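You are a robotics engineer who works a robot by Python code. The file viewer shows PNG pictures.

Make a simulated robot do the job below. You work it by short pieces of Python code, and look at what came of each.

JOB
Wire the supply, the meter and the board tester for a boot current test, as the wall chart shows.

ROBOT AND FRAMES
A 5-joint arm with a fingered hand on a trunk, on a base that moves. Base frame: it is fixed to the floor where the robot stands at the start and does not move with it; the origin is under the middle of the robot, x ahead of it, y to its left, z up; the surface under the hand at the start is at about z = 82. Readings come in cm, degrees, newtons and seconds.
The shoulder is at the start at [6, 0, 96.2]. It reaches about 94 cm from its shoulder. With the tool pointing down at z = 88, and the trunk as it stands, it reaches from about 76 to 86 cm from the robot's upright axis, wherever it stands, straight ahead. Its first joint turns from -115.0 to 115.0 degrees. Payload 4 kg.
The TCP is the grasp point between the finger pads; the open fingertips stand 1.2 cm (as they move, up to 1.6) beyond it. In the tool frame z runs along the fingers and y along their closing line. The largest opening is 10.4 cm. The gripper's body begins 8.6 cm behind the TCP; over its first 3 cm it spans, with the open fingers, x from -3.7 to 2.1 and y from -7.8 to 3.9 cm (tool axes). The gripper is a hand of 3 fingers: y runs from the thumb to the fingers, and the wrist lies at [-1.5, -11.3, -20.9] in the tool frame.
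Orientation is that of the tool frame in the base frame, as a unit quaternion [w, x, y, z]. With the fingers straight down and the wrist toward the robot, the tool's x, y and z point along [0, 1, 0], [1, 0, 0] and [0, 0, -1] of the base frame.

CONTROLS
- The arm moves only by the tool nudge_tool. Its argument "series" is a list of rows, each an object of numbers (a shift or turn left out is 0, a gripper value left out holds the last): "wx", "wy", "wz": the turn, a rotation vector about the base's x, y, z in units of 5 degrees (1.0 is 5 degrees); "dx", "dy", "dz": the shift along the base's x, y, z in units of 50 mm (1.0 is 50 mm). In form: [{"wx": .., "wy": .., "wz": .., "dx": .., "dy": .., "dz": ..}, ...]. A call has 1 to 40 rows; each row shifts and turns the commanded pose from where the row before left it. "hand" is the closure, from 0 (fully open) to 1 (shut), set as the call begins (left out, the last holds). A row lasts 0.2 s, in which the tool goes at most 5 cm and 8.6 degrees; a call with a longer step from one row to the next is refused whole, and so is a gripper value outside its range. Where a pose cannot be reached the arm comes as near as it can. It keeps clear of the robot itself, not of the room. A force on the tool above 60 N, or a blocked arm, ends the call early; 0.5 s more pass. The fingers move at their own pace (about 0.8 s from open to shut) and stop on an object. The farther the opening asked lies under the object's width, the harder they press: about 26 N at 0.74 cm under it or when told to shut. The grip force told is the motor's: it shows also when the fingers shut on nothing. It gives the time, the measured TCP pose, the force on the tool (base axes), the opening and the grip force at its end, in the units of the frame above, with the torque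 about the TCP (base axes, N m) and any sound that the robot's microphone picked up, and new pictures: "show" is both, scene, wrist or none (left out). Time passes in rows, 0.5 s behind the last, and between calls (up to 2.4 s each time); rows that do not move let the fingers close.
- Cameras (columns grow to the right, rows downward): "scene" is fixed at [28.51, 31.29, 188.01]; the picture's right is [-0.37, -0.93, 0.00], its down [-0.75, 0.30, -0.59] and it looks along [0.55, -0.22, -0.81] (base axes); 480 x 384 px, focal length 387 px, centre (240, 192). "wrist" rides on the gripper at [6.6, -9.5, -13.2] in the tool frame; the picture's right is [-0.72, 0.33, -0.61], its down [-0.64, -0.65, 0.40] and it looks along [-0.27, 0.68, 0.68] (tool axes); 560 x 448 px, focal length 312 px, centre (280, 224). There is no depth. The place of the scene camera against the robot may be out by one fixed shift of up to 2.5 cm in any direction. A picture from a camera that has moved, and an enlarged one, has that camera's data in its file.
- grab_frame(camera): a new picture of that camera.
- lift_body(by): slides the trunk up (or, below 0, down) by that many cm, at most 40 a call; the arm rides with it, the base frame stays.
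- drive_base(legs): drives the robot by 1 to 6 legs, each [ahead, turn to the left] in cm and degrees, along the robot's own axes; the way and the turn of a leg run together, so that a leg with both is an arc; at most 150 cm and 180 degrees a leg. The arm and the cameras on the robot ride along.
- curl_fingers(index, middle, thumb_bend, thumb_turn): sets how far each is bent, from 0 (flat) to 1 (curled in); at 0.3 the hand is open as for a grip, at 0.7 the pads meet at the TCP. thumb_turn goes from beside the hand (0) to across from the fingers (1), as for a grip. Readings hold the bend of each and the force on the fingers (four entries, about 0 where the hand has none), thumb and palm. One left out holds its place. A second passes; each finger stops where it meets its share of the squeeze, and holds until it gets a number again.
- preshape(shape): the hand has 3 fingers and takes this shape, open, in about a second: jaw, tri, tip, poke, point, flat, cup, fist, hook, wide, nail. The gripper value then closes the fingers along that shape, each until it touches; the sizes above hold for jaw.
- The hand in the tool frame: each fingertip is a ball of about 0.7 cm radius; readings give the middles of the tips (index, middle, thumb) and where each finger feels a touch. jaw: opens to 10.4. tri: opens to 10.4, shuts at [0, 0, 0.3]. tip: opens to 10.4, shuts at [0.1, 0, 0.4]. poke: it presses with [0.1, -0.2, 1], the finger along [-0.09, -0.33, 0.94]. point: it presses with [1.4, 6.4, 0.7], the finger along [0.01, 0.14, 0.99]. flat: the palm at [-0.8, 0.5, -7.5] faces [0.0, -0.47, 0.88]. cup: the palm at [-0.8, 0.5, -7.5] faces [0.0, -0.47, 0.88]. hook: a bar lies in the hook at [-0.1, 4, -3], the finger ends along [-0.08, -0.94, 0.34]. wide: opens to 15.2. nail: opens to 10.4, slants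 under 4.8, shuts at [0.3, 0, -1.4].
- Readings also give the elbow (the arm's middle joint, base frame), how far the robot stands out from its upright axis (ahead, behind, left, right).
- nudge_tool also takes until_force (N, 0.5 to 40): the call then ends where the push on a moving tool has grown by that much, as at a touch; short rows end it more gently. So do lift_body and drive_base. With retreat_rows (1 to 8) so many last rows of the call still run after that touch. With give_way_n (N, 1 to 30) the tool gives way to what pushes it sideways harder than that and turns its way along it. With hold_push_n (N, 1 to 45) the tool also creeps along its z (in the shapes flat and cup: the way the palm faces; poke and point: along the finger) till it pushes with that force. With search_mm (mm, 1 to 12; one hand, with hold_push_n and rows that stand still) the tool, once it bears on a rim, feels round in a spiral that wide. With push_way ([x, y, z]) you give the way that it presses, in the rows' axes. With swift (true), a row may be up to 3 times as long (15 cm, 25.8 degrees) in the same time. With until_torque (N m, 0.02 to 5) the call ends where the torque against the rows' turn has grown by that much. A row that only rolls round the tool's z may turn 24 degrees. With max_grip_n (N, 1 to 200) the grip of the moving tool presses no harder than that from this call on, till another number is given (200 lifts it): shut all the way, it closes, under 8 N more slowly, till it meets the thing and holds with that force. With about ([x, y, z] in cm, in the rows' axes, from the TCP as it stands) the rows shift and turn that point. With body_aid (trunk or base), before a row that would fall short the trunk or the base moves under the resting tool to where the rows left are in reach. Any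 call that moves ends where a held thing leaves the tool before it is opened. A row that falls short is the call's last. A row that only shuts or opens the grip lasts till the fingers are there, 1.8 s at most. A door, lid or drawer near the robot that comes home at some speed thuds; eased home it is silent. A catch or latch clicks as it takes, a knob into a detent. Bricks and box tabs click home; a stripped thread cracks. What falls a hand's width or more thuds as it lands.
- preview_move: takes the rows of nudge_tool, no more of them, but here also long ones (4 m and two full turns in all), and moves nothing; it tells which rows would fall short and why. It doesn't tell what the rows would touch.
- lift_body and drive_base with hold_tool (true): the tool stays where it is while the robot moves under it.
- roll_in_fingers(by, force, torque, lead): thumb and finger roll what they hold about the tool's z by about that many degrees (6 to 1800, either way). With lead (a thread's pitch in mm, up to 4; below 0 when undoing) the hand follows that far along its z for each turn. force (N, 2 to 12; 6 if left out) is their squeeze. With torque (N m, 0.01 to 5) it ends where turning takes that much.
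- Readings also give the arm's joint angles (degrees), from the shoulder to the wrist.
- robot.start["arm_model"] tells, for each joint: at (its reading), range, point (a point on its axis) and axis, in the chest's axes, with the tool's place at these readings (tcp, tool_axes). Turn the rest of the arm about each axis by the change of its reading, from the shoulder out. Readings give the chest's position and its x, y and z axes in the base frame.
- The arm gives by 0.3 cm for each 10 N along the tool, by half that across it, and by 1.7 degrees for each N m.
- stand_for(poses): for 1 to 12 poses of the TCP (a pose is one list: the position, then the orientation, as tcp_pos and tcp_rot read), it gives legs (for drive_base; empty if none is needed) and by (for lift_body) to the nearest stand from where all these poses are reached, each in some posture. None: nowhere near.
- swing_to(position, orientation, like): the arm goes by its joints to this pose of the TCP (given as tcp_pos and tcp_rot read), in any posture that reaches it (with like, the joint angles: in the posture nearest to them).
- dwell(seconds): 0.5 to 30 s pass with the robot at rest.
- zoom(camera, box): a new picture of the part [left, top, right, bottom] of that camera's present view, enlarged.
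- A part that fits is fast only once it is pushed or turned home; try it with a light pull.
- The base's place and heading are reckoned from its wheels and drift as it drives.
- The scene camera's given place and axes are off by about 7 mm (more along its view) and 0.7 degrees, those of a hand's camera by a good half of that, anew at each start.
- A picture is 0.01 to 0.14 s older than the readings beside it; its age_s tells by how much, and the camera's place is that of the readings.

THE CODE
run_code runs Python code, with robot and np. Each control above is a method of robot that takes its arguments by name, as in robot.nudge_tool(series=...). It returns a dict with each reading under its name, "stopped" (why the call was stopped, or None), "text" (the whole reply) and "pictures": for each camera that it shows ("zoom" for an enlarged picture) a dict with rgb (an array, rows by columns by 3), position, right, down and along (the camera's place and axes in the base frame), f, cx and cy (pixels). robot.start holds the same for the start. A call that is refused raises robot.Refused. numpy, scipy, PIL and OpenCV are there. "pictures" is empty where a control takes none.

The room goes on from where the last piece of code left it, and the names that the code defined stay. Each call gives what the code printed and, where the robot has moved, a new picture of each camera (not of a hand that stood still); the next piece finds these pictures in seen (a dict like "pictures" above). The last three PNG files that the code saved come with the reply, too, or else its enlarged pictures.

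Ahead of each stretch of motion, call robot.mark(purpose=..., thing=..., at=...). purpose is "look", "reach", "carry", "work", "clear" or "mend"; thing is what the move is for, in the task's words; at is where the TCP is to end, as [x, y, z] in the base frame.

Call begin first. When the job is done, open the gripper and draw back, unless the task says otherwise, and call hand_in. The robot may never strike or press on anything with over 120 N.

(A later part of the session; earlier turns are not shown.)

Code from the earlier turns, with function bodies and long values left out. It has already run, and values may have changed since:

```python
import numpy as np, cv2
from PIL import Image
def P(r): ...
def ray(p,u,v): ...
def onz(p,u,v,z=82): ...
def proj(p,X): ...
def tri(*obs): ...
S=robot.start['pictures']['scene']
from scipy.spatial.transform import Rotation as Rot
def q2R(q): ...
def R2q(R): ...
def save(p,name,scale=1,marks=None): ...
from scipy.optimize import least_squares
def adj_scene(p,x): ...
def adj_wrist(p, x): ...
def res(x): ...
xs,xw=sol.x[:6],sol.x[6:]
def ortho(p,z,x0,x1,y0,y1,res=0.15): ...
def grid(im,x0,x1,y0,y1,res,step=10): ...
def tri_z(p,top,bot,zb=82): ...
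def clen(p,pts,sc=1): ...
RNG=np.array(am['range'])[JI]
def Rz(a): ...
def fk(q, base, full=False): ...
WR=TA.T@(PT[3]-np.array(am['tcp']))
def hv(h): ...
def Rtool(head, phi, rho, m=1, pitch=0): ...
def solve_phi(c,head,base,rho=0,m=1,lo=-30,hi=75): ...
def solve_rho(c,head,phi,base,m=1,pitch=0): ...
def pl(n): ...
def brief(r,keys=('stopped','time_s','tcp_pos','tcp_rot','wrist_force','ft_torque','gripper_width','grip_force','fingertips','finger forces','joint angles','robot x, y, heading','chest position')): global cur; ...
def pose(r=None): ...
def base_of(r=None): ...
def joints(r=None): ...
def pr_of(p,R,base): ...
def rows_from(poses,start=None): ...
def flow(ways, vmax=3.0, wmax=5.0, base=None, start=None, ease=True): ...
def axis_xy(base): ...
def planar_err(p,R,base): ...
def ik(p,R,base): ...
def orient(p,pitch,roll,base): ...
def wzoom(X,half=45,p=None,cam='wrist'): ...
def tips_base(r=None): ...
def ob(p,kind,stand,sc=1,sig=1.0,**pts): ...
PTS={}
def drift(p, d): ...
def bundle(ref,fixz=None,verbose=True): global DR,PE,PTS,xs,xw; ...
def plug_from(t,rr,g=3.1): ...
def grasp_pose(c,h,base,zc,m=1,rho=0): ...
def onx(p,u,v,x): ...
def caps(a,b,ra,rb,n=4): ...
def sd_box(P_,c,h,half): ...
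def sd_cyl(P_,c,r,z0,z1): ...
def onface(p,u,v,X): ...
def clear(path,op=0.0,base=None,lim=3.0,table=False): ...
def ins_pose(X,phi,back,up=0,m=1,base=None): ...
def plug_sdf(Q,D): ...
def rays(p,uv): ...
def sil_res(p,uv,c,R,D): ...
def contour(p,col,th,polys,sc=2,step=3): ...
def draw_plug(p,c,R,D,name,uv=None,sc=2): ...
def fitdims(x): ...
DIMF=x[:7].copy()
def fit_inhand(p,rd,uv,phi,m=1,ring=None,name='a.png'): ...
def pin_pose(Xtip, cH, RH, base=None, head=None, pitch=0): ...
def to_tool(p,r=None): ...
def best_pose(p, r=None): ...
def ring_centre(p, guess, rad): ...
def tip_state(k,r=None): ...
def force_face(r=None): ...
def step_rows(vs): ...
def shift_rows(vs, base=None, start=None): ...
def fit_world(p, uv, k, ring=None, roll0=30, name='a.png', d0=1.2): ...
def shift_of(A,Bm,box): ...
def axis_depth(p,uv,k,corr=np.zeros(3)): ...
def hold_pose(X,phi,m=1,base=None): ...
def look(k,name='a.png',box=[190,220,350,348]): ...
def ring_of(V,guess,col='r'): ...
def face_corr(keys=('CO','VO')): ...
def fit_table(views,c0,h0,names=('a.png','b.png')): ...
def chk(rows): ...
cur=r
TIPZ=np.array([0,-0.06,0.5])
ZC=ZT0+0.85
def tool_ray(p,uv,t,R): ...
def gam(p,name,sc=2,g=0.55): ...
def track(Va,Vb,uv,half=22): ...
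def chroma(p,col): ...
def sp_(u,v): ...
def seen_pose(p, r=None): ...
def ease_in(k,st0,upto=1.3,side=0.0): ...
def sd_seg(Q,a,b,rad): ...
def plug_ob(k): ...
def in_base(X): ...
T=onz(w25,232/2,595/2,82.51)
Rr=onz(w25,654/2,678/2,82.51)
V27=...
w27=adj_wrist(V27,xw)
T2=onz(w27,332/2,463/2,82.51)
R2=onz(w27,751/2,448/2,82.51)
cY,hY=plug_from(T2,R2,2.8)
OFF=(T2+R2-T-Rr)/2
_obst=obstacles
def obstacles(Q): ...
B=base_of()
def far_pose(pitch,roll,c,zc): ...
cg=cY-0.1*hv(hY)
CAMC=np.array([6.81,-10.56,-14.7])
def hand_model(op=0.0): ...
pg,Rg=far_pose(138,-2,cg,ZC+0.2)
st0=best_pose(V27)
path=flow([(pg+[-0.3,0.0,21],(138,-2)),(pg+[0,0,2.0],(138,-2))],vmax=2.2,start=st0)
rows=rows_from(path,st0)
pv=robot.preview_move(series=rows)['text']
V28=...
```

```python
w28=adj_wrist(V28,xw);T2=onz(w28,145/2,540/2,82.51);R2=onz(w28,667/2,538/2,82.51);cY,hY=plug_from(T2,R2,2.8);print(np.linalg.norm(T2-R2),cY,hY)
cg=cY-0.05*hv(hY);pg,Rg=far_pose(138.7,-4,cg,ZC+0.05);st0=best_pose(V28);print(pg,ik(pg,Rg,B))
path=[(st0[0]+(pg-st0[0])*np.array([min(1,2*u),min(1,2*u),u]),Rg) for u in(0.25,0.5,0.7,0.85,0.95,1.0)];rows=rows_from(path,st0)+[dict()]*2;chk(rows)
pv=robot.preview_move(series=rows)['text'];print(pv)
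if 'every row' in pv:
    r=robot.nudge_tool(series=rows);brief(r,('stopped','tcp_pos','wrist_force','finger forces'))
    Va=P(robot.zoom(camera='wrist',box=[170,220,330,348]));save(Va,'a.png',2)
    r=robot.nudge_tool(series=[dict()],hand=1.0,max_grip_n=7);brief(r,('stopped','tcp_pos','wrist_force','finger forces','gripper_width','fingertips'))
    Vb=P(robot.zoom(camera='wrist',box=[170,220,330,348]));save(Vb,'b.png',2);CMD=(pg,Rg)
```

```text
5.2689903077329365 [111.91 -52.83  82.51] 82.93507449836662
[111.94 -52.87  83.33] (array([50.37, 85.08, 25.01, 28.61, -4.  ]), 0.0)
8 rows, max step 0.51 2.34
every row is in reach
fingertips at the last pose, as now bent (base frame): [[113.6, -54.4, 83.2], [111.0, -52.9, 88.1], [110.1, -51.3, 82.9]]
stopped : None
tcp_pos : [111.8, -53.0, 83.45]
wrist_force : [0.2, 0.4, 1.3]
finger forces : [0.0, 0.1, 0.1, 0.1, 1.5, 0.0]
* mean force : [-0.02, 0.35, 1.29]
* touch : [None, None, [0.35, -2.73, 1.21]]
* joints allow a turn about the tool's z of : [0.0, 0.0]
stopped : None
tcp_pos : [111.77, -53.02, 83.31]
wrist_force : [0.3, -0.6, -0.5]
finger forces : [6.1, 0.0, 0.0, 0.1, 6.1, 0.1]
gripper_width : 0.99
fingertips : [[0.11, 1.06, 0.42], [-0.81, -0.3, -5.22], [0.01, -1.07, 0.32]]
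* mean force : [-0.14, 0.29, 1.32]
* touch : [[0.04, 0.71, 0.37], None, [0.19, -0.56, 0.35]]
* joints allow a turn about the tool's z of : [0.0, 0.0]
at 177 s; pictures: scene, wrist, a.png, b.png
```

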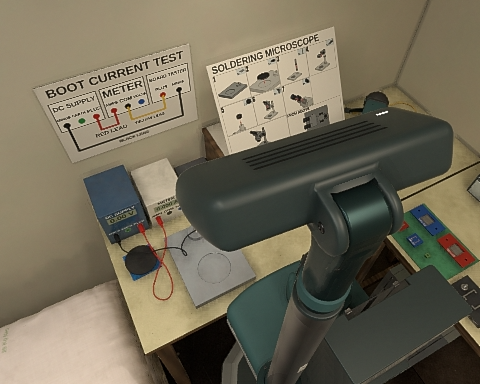

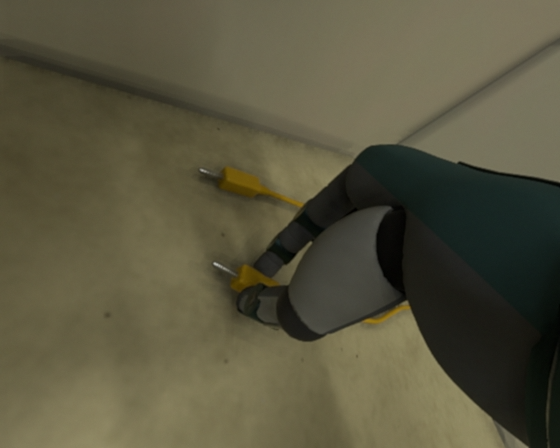

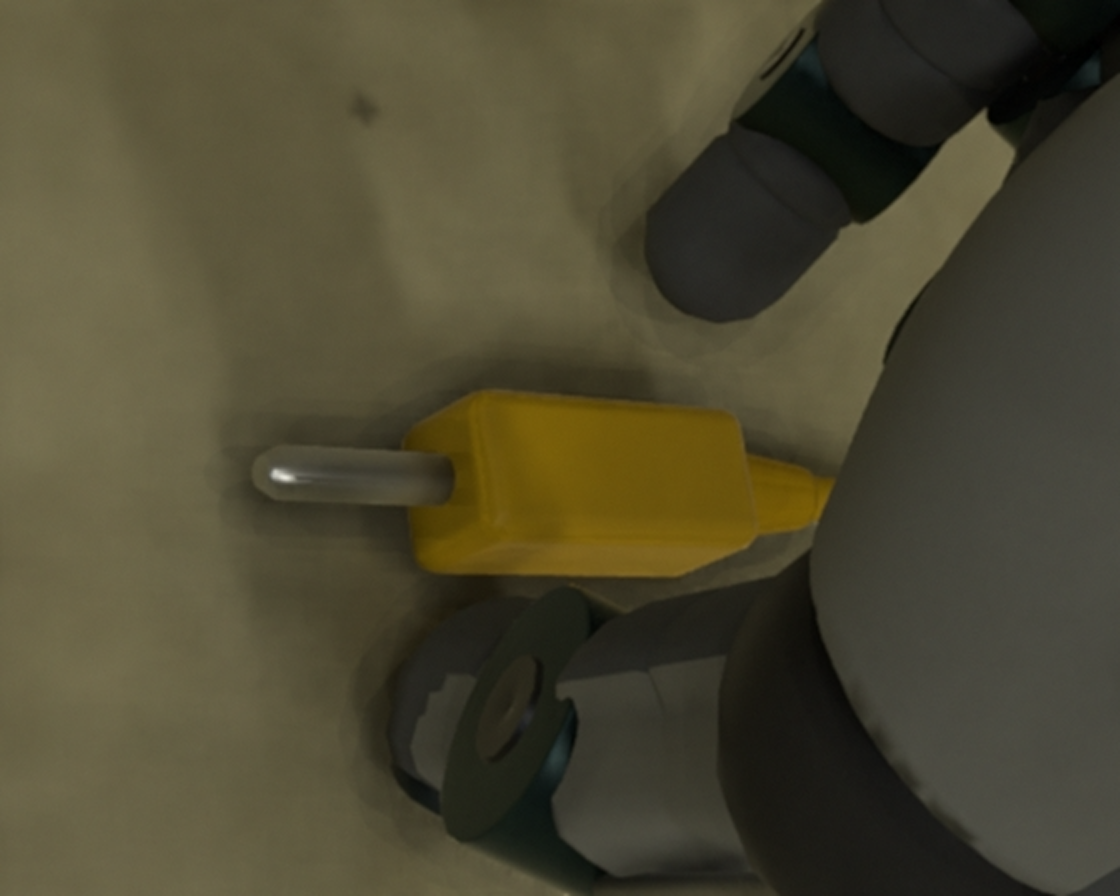

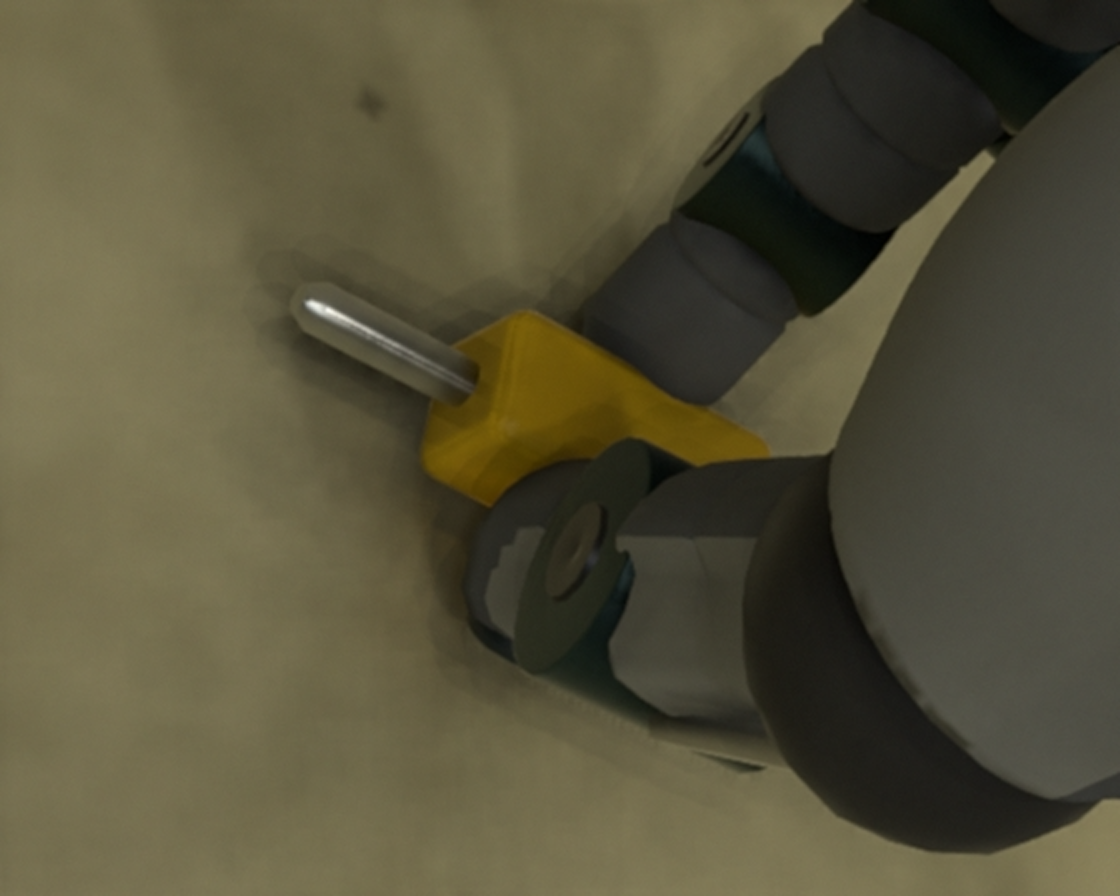

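```python
def fit_mirror(p,rd,uv,tip,phi0,name='a.png',g=0.1):
    pt=to_tool(p);ph=np.radians(phi0);a=np.array([np.cos(ph),0,np.sin(ph)]);y=np.array([0,-1.,0]);Rn=np.stack([a,y,np.cross(a,y)],1)
    tc=[t for t in rd.get('touch',[]) if t];ft=np.array(rd['fingertips']);ym=(ft[0,1]+ft[2,1])/2*0.5+(np.mean([t[1] for t in tc]) if len(tc)==2 else -0.1)*0.5
    c0=np.array([0,ym,0.45])+g*a-0.35*Rn[:,2];pin0=np.array([0.05,ym,0.45])
    def f(x):
        R=Rn@Rot.from_rotvec(np.radians(x[3:])).as_matrix();c=x[:3]
        return np.concatenate([sil_res(pt,uv,c,R,DIMF)/0.03,[(c-pin0)@R[:,1]/0.06],x[3:]/[12,20,20],(c-c0)/0.6,(proj(pt,c+R[:,0]*2.8)-tip)/1.5])
    s_=least_squares(f,np.r_[c0,0.1,0.1,0.1],loss='soft_l1',diff_step=1e-4,x_scale=[.1,.1,.1,2,2,2]);x=s_.x
    R=Rn@Rot.from_rotvec(np.radians(x[3:])).as_matrix();c=x[:3]
    print('centre',c,'roll,pitch,yaw',x[3:],'+-',np.sqrt(np.diag(np.linalg.inv(s_.jac.T@s_.jac))),'axis',R[:,0],'phi',np.degrees(np.arctan2(R[2,0],R[0,0])).round(1),'pinch along',((pin0-c)@R).round(2),'rms',np.sqrt(np.mean(s_.fun**2)).round(2))
    draw_plug(pt,c,R,DIMF,name,uv);return c,R
uv=np.vstack([contour(Vb,'y',0.55,[(400,410,485,500),(460,295,600,345),(735,420,780,448)]),np.array([(340,287),(400,316),(445,342),(310,338),(370,369),(420,392)])/2])
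cH,RH=fit_mirror(Vb,cur,uv,np.array([317,309])/2,0)
B=base_of();p0,R0_=CMD
up=flow([(p0+[0,0,8],(138,-4)),(p0+[0.5,-1.5,24],(129,-4)),(p0+[1.0,-2.0,43],(116,-4))],vmax=2.6,start=CMD);rows=rows_from(up,CMD);chk(rows)
print(clear(up,0,B,6),[ik(*u,B)[0].round() for u in up[::5]],up[-1][0]);print(robot.preview_move(series=rows)['text'],cur['trunk travel left (down, up)'])
```

```text
centre [ 0.14 -0.    0.8 ] roll,pitch,yaw [ 3.9  -4.62 14.1 ] +- [0.03 0.05 0.08 2.11 1.42 0.97] axis [ 0.97 -0.24 -0.09] phi -5.2 pinch along [-0.06  0.    0.36] rms 0.27
21 rows, max step 2.51 1.75
{'stand': (2.7, 'cam', 0), 'head': (4.8, 'forearm', 0)} [array([50., 83., 27., 28., -4.]), array([50., 71., 36., 30., -4.]), array([51., 61., 39., 30., -4.]), array([51., 55., 34., 33., -4.]), array([51., 56., 22., 38., -4.])] [112.94 -54.87 126.33]
every row is in reach
fingertips at the last pose, as now bent (base frame): [[113.8, -55.6, 126.6], [110.6, -53.4, 131.0], [112.2, -54.3, 125.7]] [-63.9, 35.1]
at 177 s; pictures: scene, wrist, a.png
```

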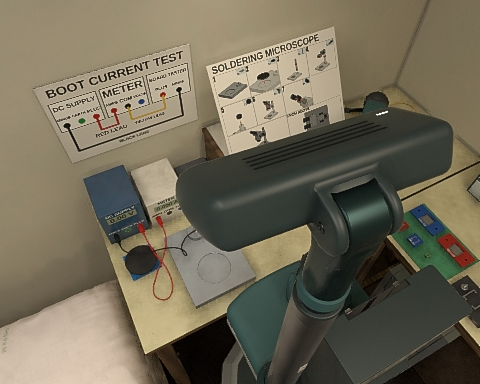

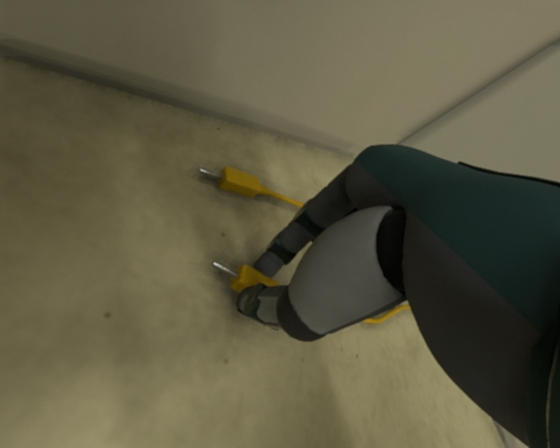

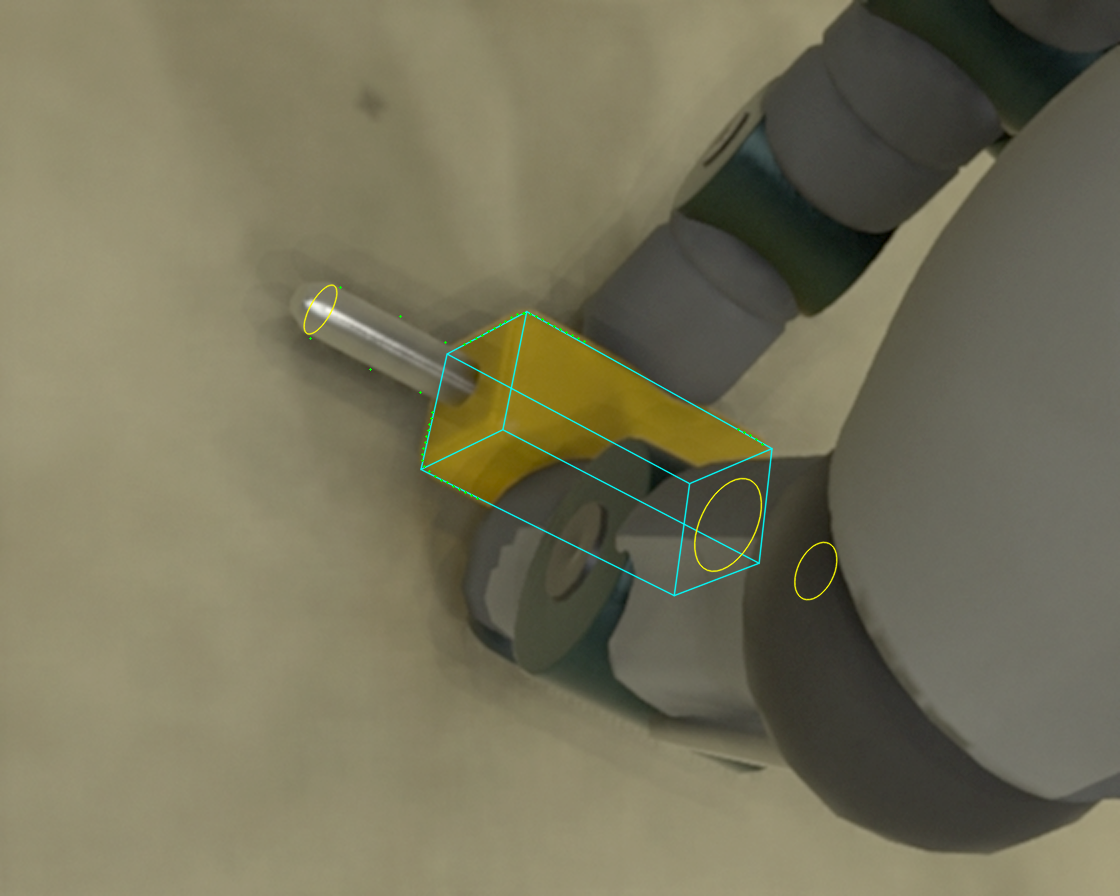

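```python
r=robot.nudge_tool(series=[dict()]*2,hand=1.0,max_grip_n=18);brief(r,('stopped','finger forces','gripper_width','grip_force'))
robot.mark(purpose='carry',thing='yellow lead to the front of the bench',at=[75,20,85.5])
r=robot.nudge_tool(series=rows);brief(r,('stopped','tcp_pos','wrist_force','finger forces','gripper_width','grip_force'))
Vb=P(robot.zoom(camera='wrist',box=[170,220,330,348]));save(Vb,'a.png',2)
Image.fromarray(P(robot.grab_frame(camera='wrist'))['rgb']).save('b.png')
if not r['stopped'] and r['finger forces'][0]>3:
    r=robot.lift_body(by=33);brief(r,('stopped','tcp_pos','wrist_force','finger forces','gripper_width','chest position'))
```

```text
stopped : None
finger forces : [15.9, 0.1, 0.0, 0.1, 15.8, 0.0]
gripper_width : 0.75
grip_force : 18.2
* mean force : [-0.18, -0.07, 0.25]
* touch : [[0.3, 0.7, 0.41], None, [0.22, -0.51, 0.36]]
* joints allow a turn about the tool's z of : [0.0, 0.0]
stopped : None
tcp_pos : [112.84, -54.96, 126.61]
wrist_force : [0.1, -0.4, -0.4]
finger forces : [16.1, 0.0, 0.0, 0.1, 16.1, 0.1]
gripper_width : 0.72
grip_force : 18.4
* touch : [[0.07, 0.7, 0.41], None, [0.09, -0.46, 0.28]]
* joints allow a turn about the tool's z of : [0.0, 0.0]
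stopped : None
tcp_pos : [112.75, -55.01, 159.4]
wrist_force : [0.7, 0.2, 0.2]
finger forces : [16.4, 0.0, 0.0, 0.0, 16.4, 0.0]
gripper_width : 0.72
chest position : [47.27, 3.17, 145.75]
* touch : [[0.07, 0.63, 0.43], None, [0.15, -0.4, 0.3]]
at 190 s; pictures: scene, wrist, a.png, b.png
```

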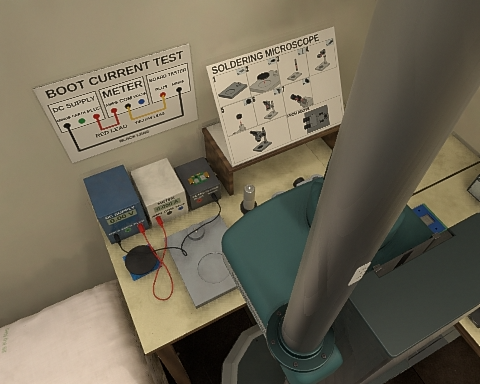

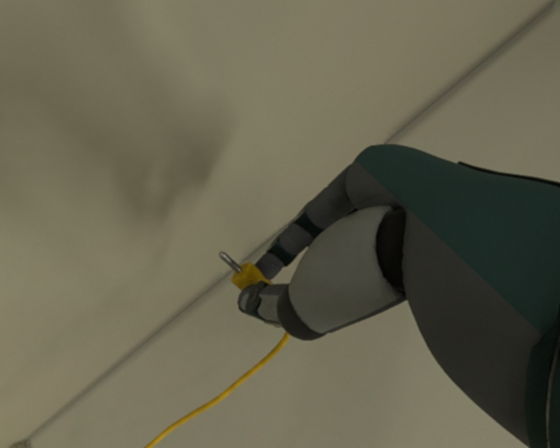

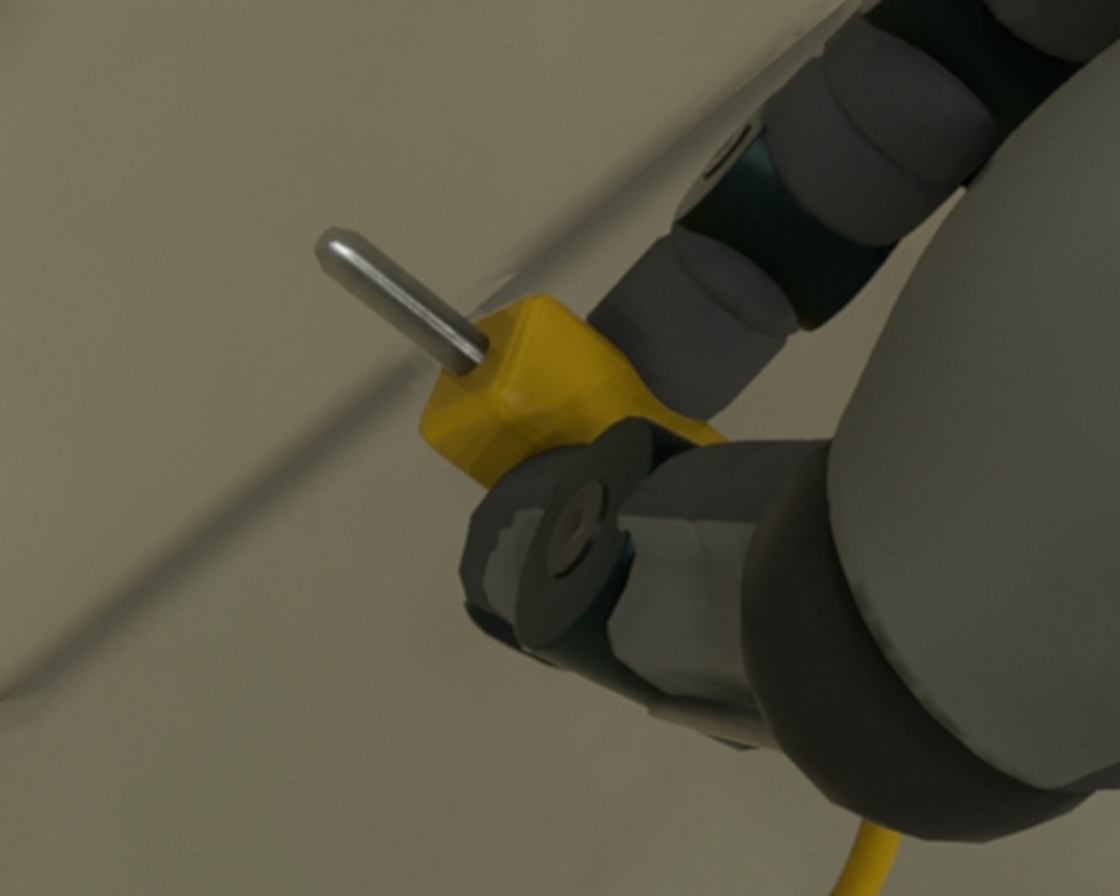

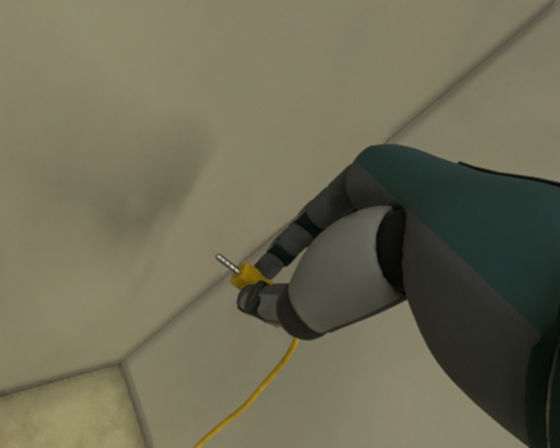

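```python
r=robot.drive_base(legs=[[-18,0]]);brief(r)
save(P(robot.zoom(camera='scene',box=[320,0,480,200])),'a.png',2)
```

```text
stopped : None
time_s : 194.5
tcp_pos : [94.67, -56.72, 159.32]
tcp_rot : [0.226, 0.891, 0.39, 0.063]
wrist_force : [-0.5, -0.9, -0.9]
ft_torque : [0.02, 0.02, 0.01]
gripper_width : 0.71
grip_force : 18.1
fingertips : [[0.07, 0.97, 0.41], [-0.82, -0.17, -5.83], [0.18, -0.93, 0.34]]
finger forces : [15.7, 0.1, 0.0, 0.0, 15.9, 0.1]
joint angles : [50.9, 60.2, 0.0, 13.1, 0.0, 42.6, -4.0]
robot x, y, heading : [28.55, 1.85, 5.4]
chest position : [28.84, 1.44, 145.66]
* touch : [[0.17, 0.58, 0.48], None, [0.2, -0.59, 0.32]]
at 196 s; pictures: scene, wrist, a.png
```

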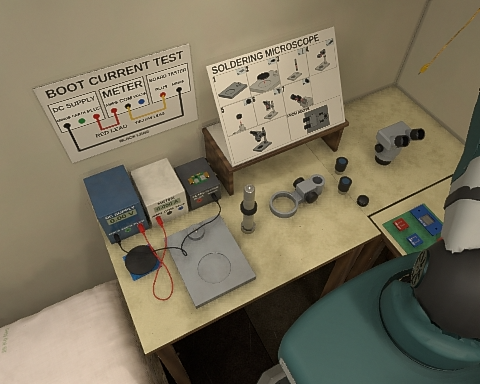

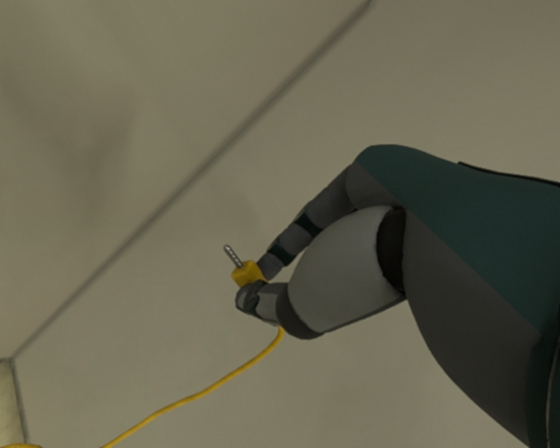

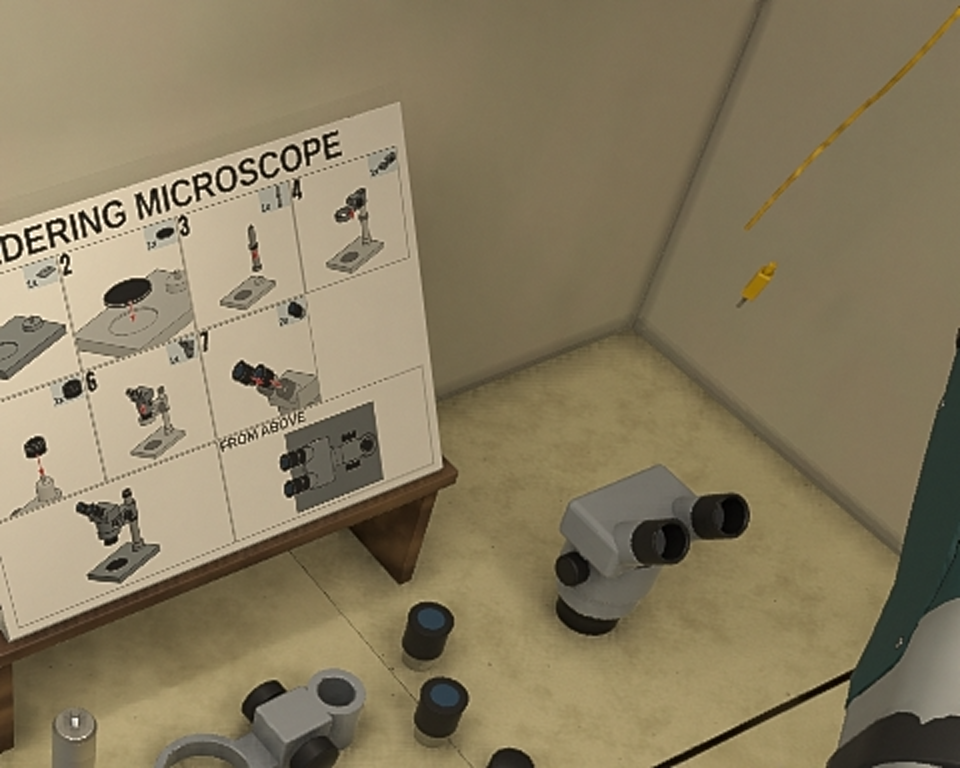

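```python
ims=[]
for i in range(3):
    z=robot.zoom(camera='scene',box=[380,0,480,130]);ims.append(P(z)['rgb']);print(z['text'].splitlines()[-1],P(z)['age_s'])
r=robot.dwell(seconds=3);cur=r
for i in range(3):
    z=robot.zoom(camera='scene',box=[380,0,480,130]);ims.append(P(z)['rgb']);print(z['text'].splitlines()[-1],P(z)['age_s'])
Image.fromarray(np.hstack(ims)).save('a.png');save(P(robot.zoom(camera='wrist',box=[170,220,330,348])),'b.png',2)
```

```text
2.95 times; it has an f, cx and cy of its own 0.053
2.95 times; it has an f, cx and cy of its own 0.045
2.95 times; it has an f, cx and cy of its own 0.108
2.95 times; it has an f, cx and cy of its own 0.102
2.95 times; it has an f, cx and cy of its own 0.102
2.95 times; it has an f, cx and cy of its own 0.102
at 204 s; pictures: scene, wrist, b.png
```

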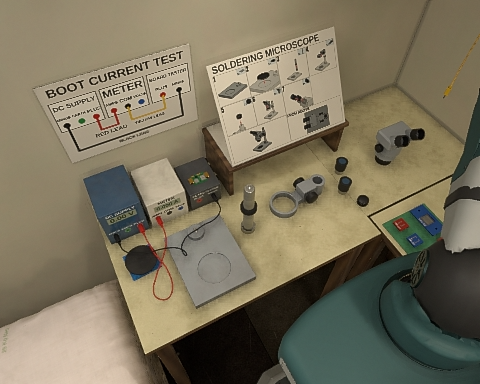

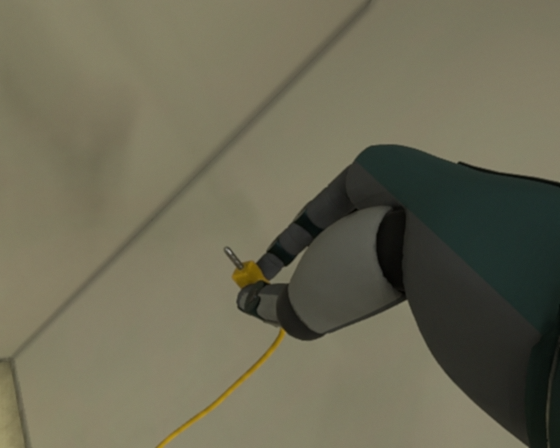

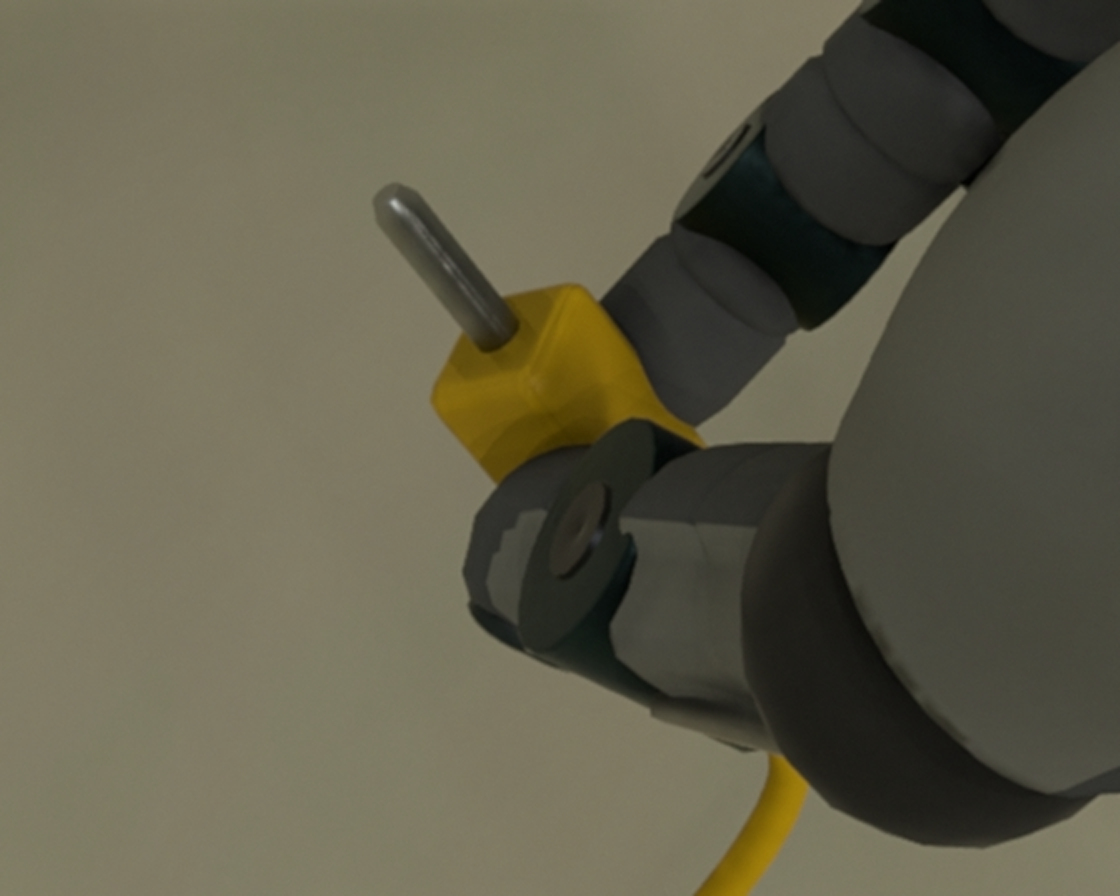

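View /workdir/runs/start0/a.png

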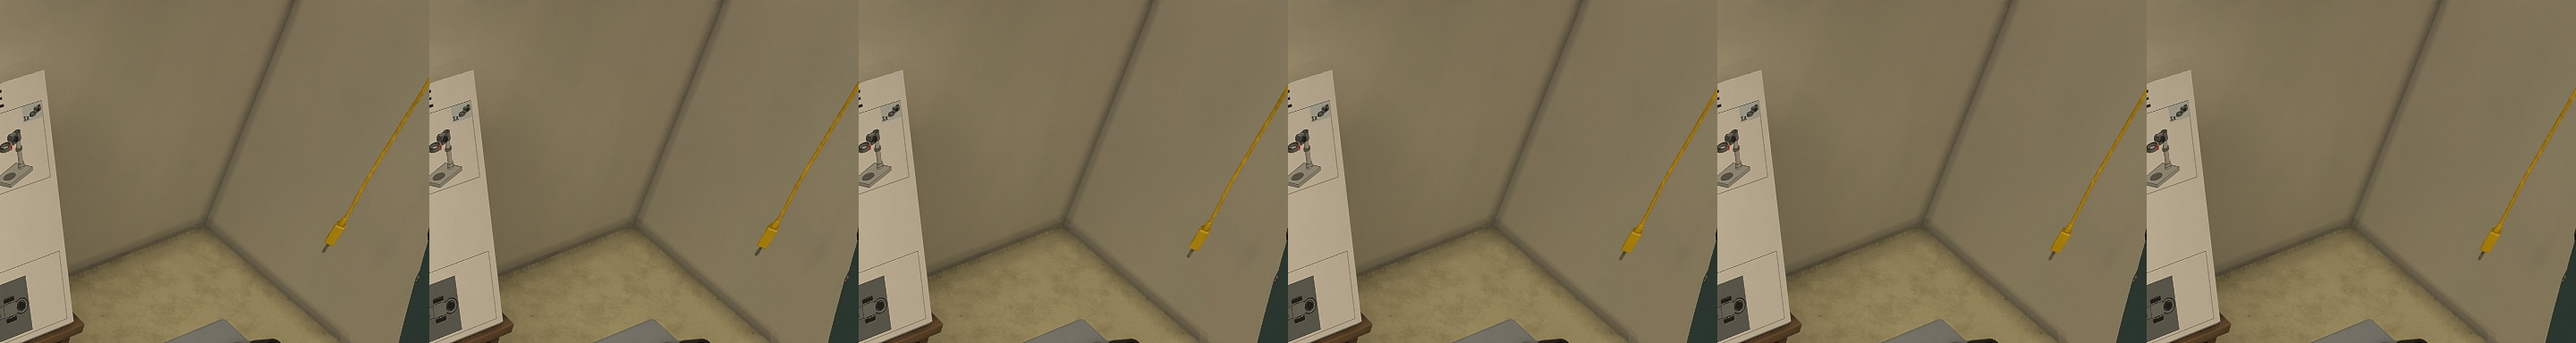

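```python
V29=P(robot.zoom(camera='wrist',box=[170,220,330,348]));S29=P(robot.zoom(camera='scene',box=[400,0,480,120]));save(S29,'c.png',2)
uv=np.vstack([contour(V29,'y',0.55,[(400,345,492,472),(515,275,625,330)]),np.array([(418,196),(460,251),(500,304),(381,226),(420,279),(460,333)])/2])
cH,RH=fit_mirror(V29,cur,uv,np.array([399,208])/2,-25,'d.png')
p,R=pose();print(p,R@RH[:,0],base_of(),cur['time_s'])
s=adj_scene(S,xs)
for z in(104,106,108,110): print(z,onz(s,444,97,z))
```

```text
centre [0.13 0.04 0.88] roll,pitch,yaw [ 0.66 10.62 -3.43] +- [0.03 0.05 0.07 2.69 2.07 1.57] axis [ 0.97  0.06 -0.25] phi -14.3 pinch along [0.03 0.01 0.44] rms 1.33
[ 94.33 -56.71 159.57] [0.63 0.75 0.19] (28.65, 1.43, np.float64(5.474555975786805), 145.69) 203.8
104 [ 94.91 -66.3  104.  ]
106 [ 93.32 -63.93 106.  ]
108 [ 91.72 -61.56 108.  ]
110 [ 90.13 -59.18 110.  ]
at 204 s; pictures: c.png, d.png
```

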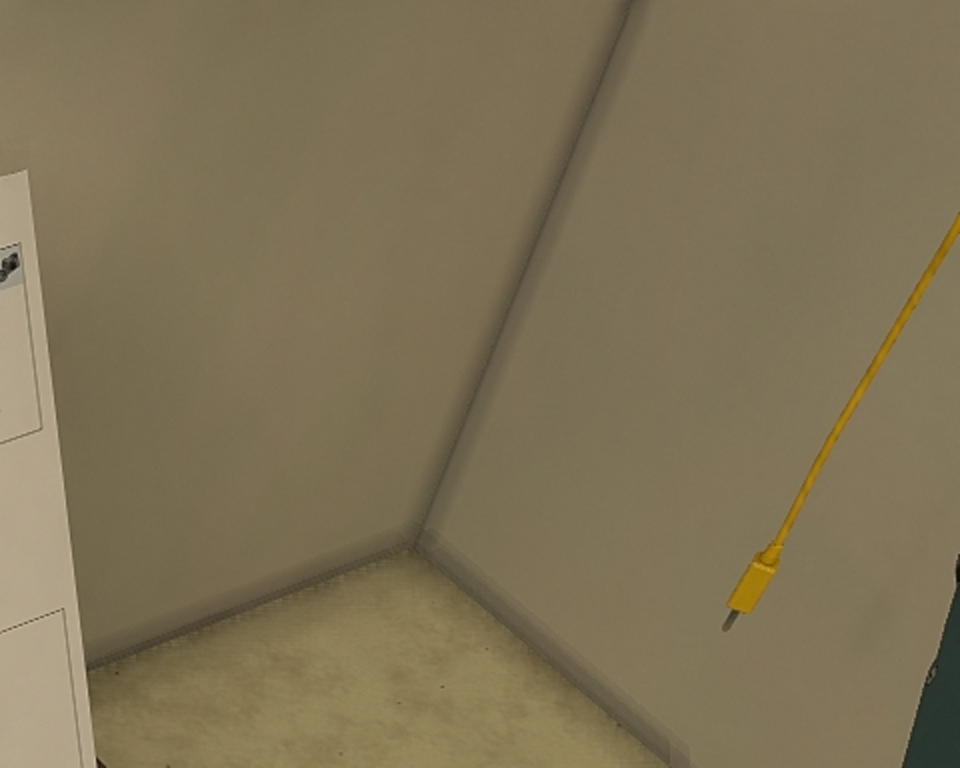

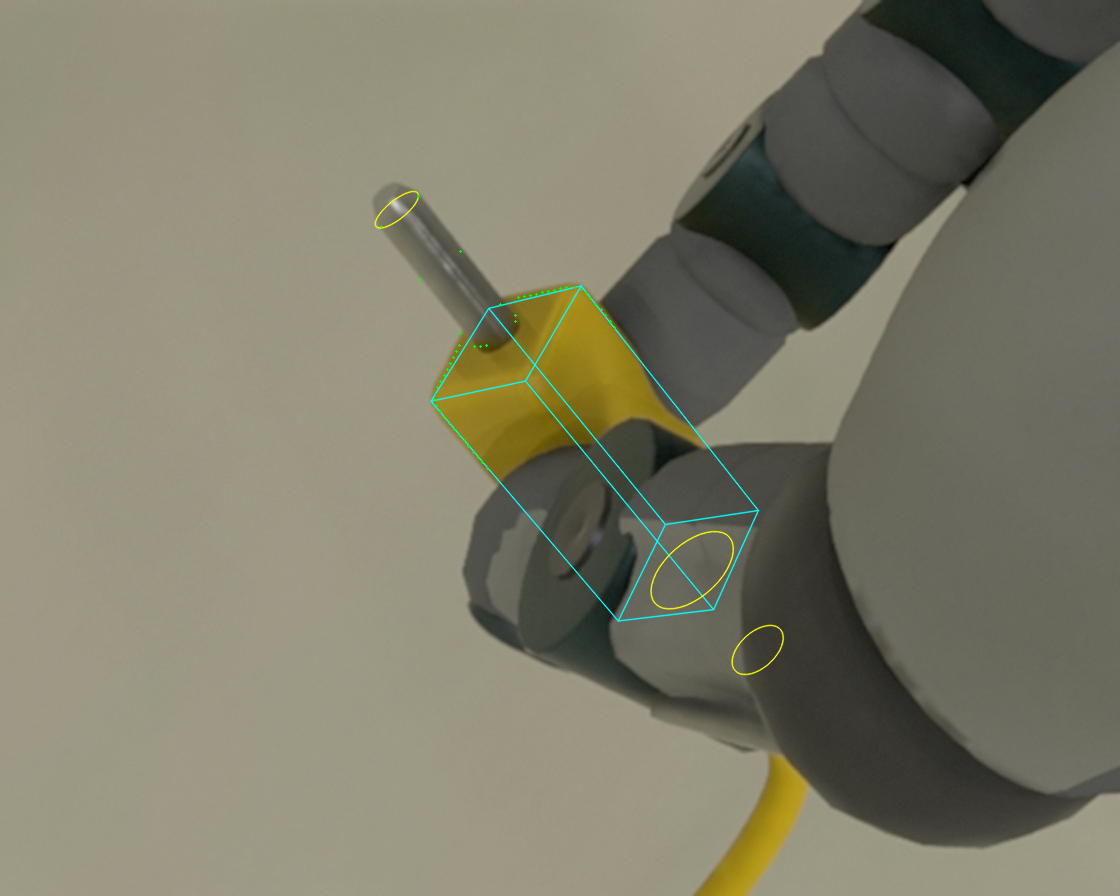

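```python
r=robot.grab_frame(camera='scene'); save(r['pictures']['scene'],'s.png',2)
r=robot.grab_frame(camera='wrist'); save(r['pictures']['wrist'],'w.png',2)
print(r['text'][:1500])
```

```text
taken
at 204 s; pictures: s.png, w.png
```

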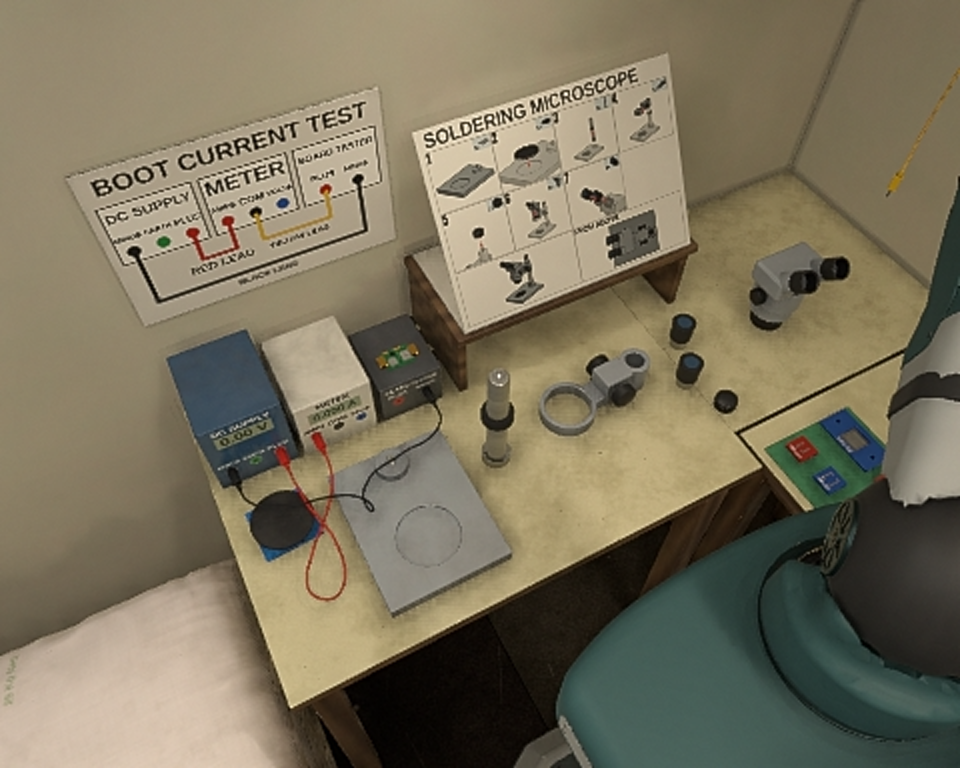

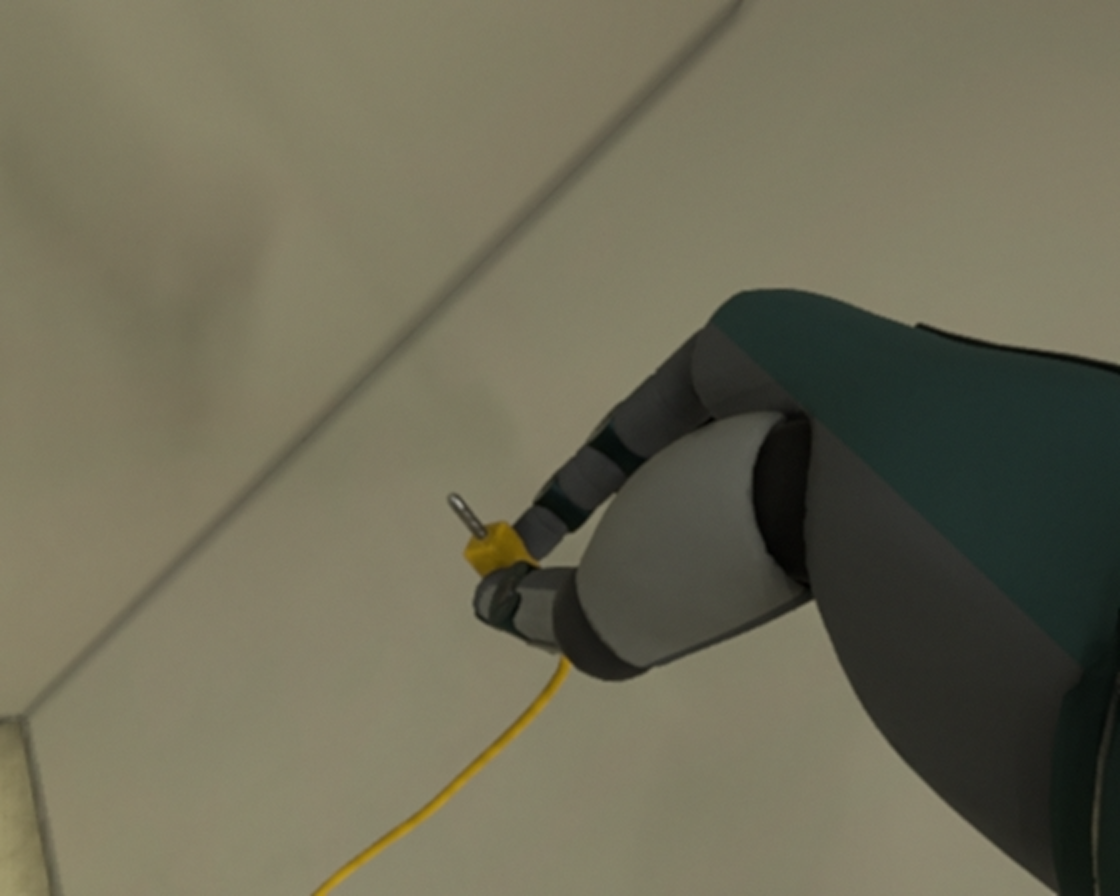

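```python
OFF=np.zeros(3)
B=base_of();print(B,pose()[0],joints())
B2=(B[0],B[1],B[2],122.0)
print(RNG)
for c in [(72,23),(74,24),(78,26)]:
  print(c)
  for h in (130,120,110,100,90,80,70,60):
    try:
        p,R,phi=grasp_pose(np.array(c,float),h,B2,84.2+0.9,m=-1);q,e=ik(p,R,B2);print('  ',h,round(phi,1),q.round(1),e)
    except Exception as ex: print('  ',h,'x',ex)
for k in ('CO',):
  for phi in (10,15,20,25,30):
    try:
        p,R=ins_pose(PTS[k],phi,0,m=-1,base=B2);print(phi,p.round(1),ik(p,R,B2),clear([(p,R)],base=B2,table=True))
    except Exception as ex: print(phi,ex)
```

```text
(28.65, 1.43, np.float64(5.474555975786805), 145.69) [ 94.33 -56.71 159.57] [50.9 60.2 13.1 42.6 -4. ]
[[-112.  112.]
 [ -18.  155.]
 [   2.  147.]
 [-115.  115.]
 [-172.  172.]]
(72, 23)
   130 -8.7 [-23.2  47.9 132.  -37.8 -14.3] 0.001
   120 -1.8 [-22.1  47.9 131.8 -36.7  -3. ] 0.001
   110 5.0 [-21.1  48.3 132.3 -37.8   8.2] 0.002
   100 12.2 [-20.2  49.3 133.3 -41.3  19.8] 0.002
   90 20.4 [-19.4  51.3 134.8 -47.7  31.8] 0.002
   80 30.8 [-18.8  55.4 136.4 -58.5  44.8] 0.002
   70 46.3 [-18.3  64.5 136.4 -77.4  60.1] 0.002
numpy/linalg/_linalg.py:2431: RuntimeWarning: invalid value encountered in det
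  r = _umath_linalg.det(a, signature=signature)
   60 x SVD did not converge
(74, 24)
   130 -8.8 [-23.1  48.5 128.2 -34.5 -14.4] 0.001
   120 -1.9 [-22.1  48.5 127.9 -33.4  -3.1] 0.001
   110 5.0 [-21.1  48.8 128.4 -34.5   8.2] 0.001
   100 12.2 [-20.2  49.7 129.5 -37.9  19.8] 0.002
   90 20.5 [-19.5  51.5 131.2 -44.2  31.9] 0.002
   80 31.0 [-18.9  55.2 133.  -54.9  44.9] 0.002
   70 46.6 [-18.5  63.6 133.4 -73.7  60.3] 0.002
   60 x SVD did not converge
(78, 26)
   130 -8.9 [-22.9  50.3 120.  -28.2 -14.6] 0.001
   120 -1.9 [-22.   50.3 119.8 -27.   -3.2] 0.001
   110 5.0 [-21.1  50.5 120.3 -28.1   8.2] 0.001
   100 12.3 [-20.3  51.1 121.6 -31.4  19.9] 0.002
   90 20.6 [-19.6  52.5 123.5 -37.6  32.1] 0.002
   80 31.2 [-19.1  55.5 125.7 -48.1  45.2] 0.002
   70 47.1 [-18.7  62.8 126.8 -66.7  60.8] 0.002
   60 x SVD did not converge
10 [95.7 27.3 86.5] (array([-14.66,  66.47,  69.2 ,  36.08, 110.93]), 0.006) {'meter': (0.9, 'thumb', 0), 'tester': (1.2, 'palm', 0), 'plate': (2.7, 'middle', 0), 'plugAM': (1.5, 'thumb', 0), 'bench': (2.8, 'index', 0)}
15 [95.7 27.3 86.5] (array([-14.82,  64.51,  74.71,  28.41, 114.38]), 0.01) {'meter': (1.0, 'thumb', 0), 'tester': (1.9, 'palm', 0), 'plate': (2.3, 'middle', 0), 'plugAM': (1.6, 'thumb', 0), 'bench': (2.8, 'index', 0)}
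20 [95.6 27.3 86.4] (array([-14.98,  63.08,  79.51,  20.96, 118.03]), 0.013) {'meter': (1.0, 'thumb', 0), 'tester': (2.5, 'index', 0), 'plate': (1.8, 'middle', 0), 'plugAM': (1.6, 'thumb', 0), 'bench': (2.7, 'index', 0)}
25 [95.6 27.3 86.4] (array([-15.18,  62.13,  83.68,  13.69, 121.92]), 0.015) {'meter': (1.0, 'thumb', 0), 'plate': (1.3, 'middle', 0), 'plugAM': (1.6, 'thumb', 0), 'bench': (2.7, 'index', 0)}
30 [95.5 27.3 86.4] (array([-15.39,  61.64,  87.26,   6.59, 126.1 ]), 0.017) {'meter': (1.0, 'thumb', 0), 'plate': (0.8, 'middle', 0), 'plugAM': (1.7, 'thumb', 0), 'bench': (2.7, 'index', 0)}
at 204 s; pictures: none, as the robot has not moved
```

```python
from scipy.interpolate import CubicSpline
def smooth(ways,n,base=None,start=None):
    base=base or base_of();p0,R0=start or pose();K=[np.r_[p0,pr_of(p0,R0,base)]]
    for p,o in ways: K.append(np.r_[p,pr_of(np.array(p,float),o,base) if np.shape(o)==(3,3) else o])
    K=np.array(K);t=np.r_[0,np.cumsum(np.linalg.norm(np.diff(K[:,:3],axis=0),axis=1))]
    f=CubicSpline(t,K,bc_type='natural');u=np.arange(1,n+1)/n;u=10*u**3-15*u**4+6*u**5
    return [(k[:3],orient(k[:3],k[3],k[4],base)) for k in f(u*t[-1])]
path=smooth([((86.5,-37,159.5),(130,-4)),((74,-22.5,159.5),(143,-4))],26)
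rows=rows_from(path);chk(rows)
for p,R in path[::4]+path[-1:]: print(p.round(1),ik(p,R,base_of())[0].round(1),R[:,0].round(2))
print(robot.preview_move(series=rows)['text'])
```

```text
26 rows, max step 2.86 2.16
[ 94.3 -56.7 159.6] [50.8 58.  17.4 40.5 -4.1] [ 0.69  0.72 -0.06]
[ 93.7 -54.7 159.6] [50.2 48.5 34.3 34.5 -4.1] [ 0.68  0.73 -0.06]
[ 91.5 -47.8 159.5] [47.6 33.8 56.9 31.3 -4. ] [ 0.64  0.76 -0.06]
[ 87.  -37.9 159.5] [43.8 18.4 76.8 34.1 -4. ] [ 0.58  0.81 -0.05]
[ 80.5 -29.2 159.5] [41.   4.4 91.9 40.4 -4. ] [ 0.54  0.84 -0.05]
[ 75.5 -24.  159.5] [ 39.4  -4.6 100.1  46.1  -4. ] [ 0.51  0.86 -0.04]
[ 74.  -22.5 159.5] [ 38.9  -7.2 102.2  48.   -4. ] [ 0.5   0.86 -0.04]
[ 74.  -22.5 159.5] [ 38.9  -7.2 102.2  48.   -4. ] [ 0.5   0.86 -0.04]
every row is in reach
fingertips at the last pose, as now bent (base frame): [[74.8, -23.0, 158.9], [73.5, -22.9, 165.2], [73.1, -21.9, 159.0]]
at 204 s; pictures: scene, wrist
```

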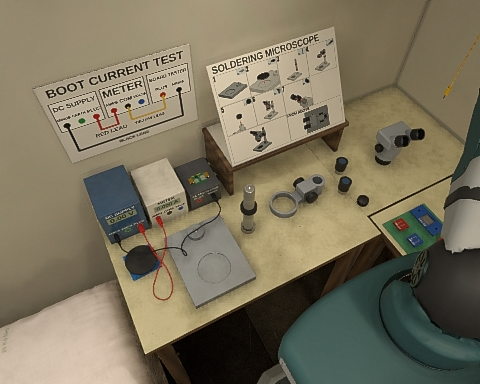

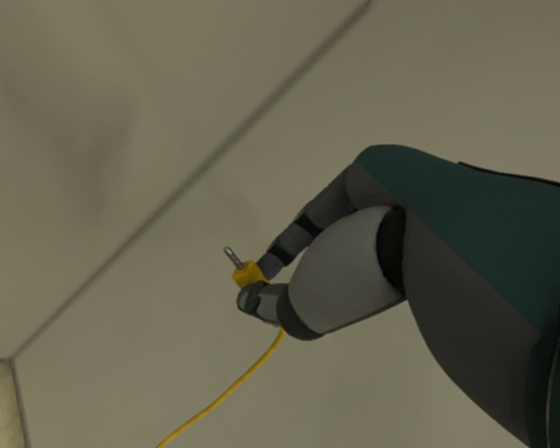

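```python
robot.mark(purpose='carry',thing='yellow lead to the front of the bench',at=[74,-22.5,159.5])
r=robot.nudge_tool(series=rows,show='both');brief(r)
save(r['pictures']['scene'],'s.png',2);save(r['pictures']['wrist'],'w.png',2)
```

```text
stopped : None
time_s : 209.3
tcp_pos : [74.03, -22.55, 159.36]
tcp_rot : [0.009, 0.867, 0.498, -0.019]
wrist_force : [0.2, -0.1, 0.0]
ft_torque : [-0.01, -0.04, -0.01]
gripper_width : 0.8
grip_force : 18.3
fingertips : [[0.17, 0.98, 0.4], [-0.82, -0.17, -5.83], [0.0, -1.04, 0.35]]
finger forces : [17.1, 0.1, 0.1, 0.0, 17.1, 0.0]
joint angles : [38.9, -7.1, 0.0, 102.3, 0.0, 48.0, -4.0]
robot x, y, heading : [28.56, 1.86, 5.4]
chest position : [28.63, 1.46, 145.73]
* touch : [[0.18, 0.59, 0.27], None, [0.08, -0.62, 0.28]]
* joints allow a turn about the tool's z of : [0.0, 0.0]
at 210 s; pictures: scene, wrist, s.png, w.png
```

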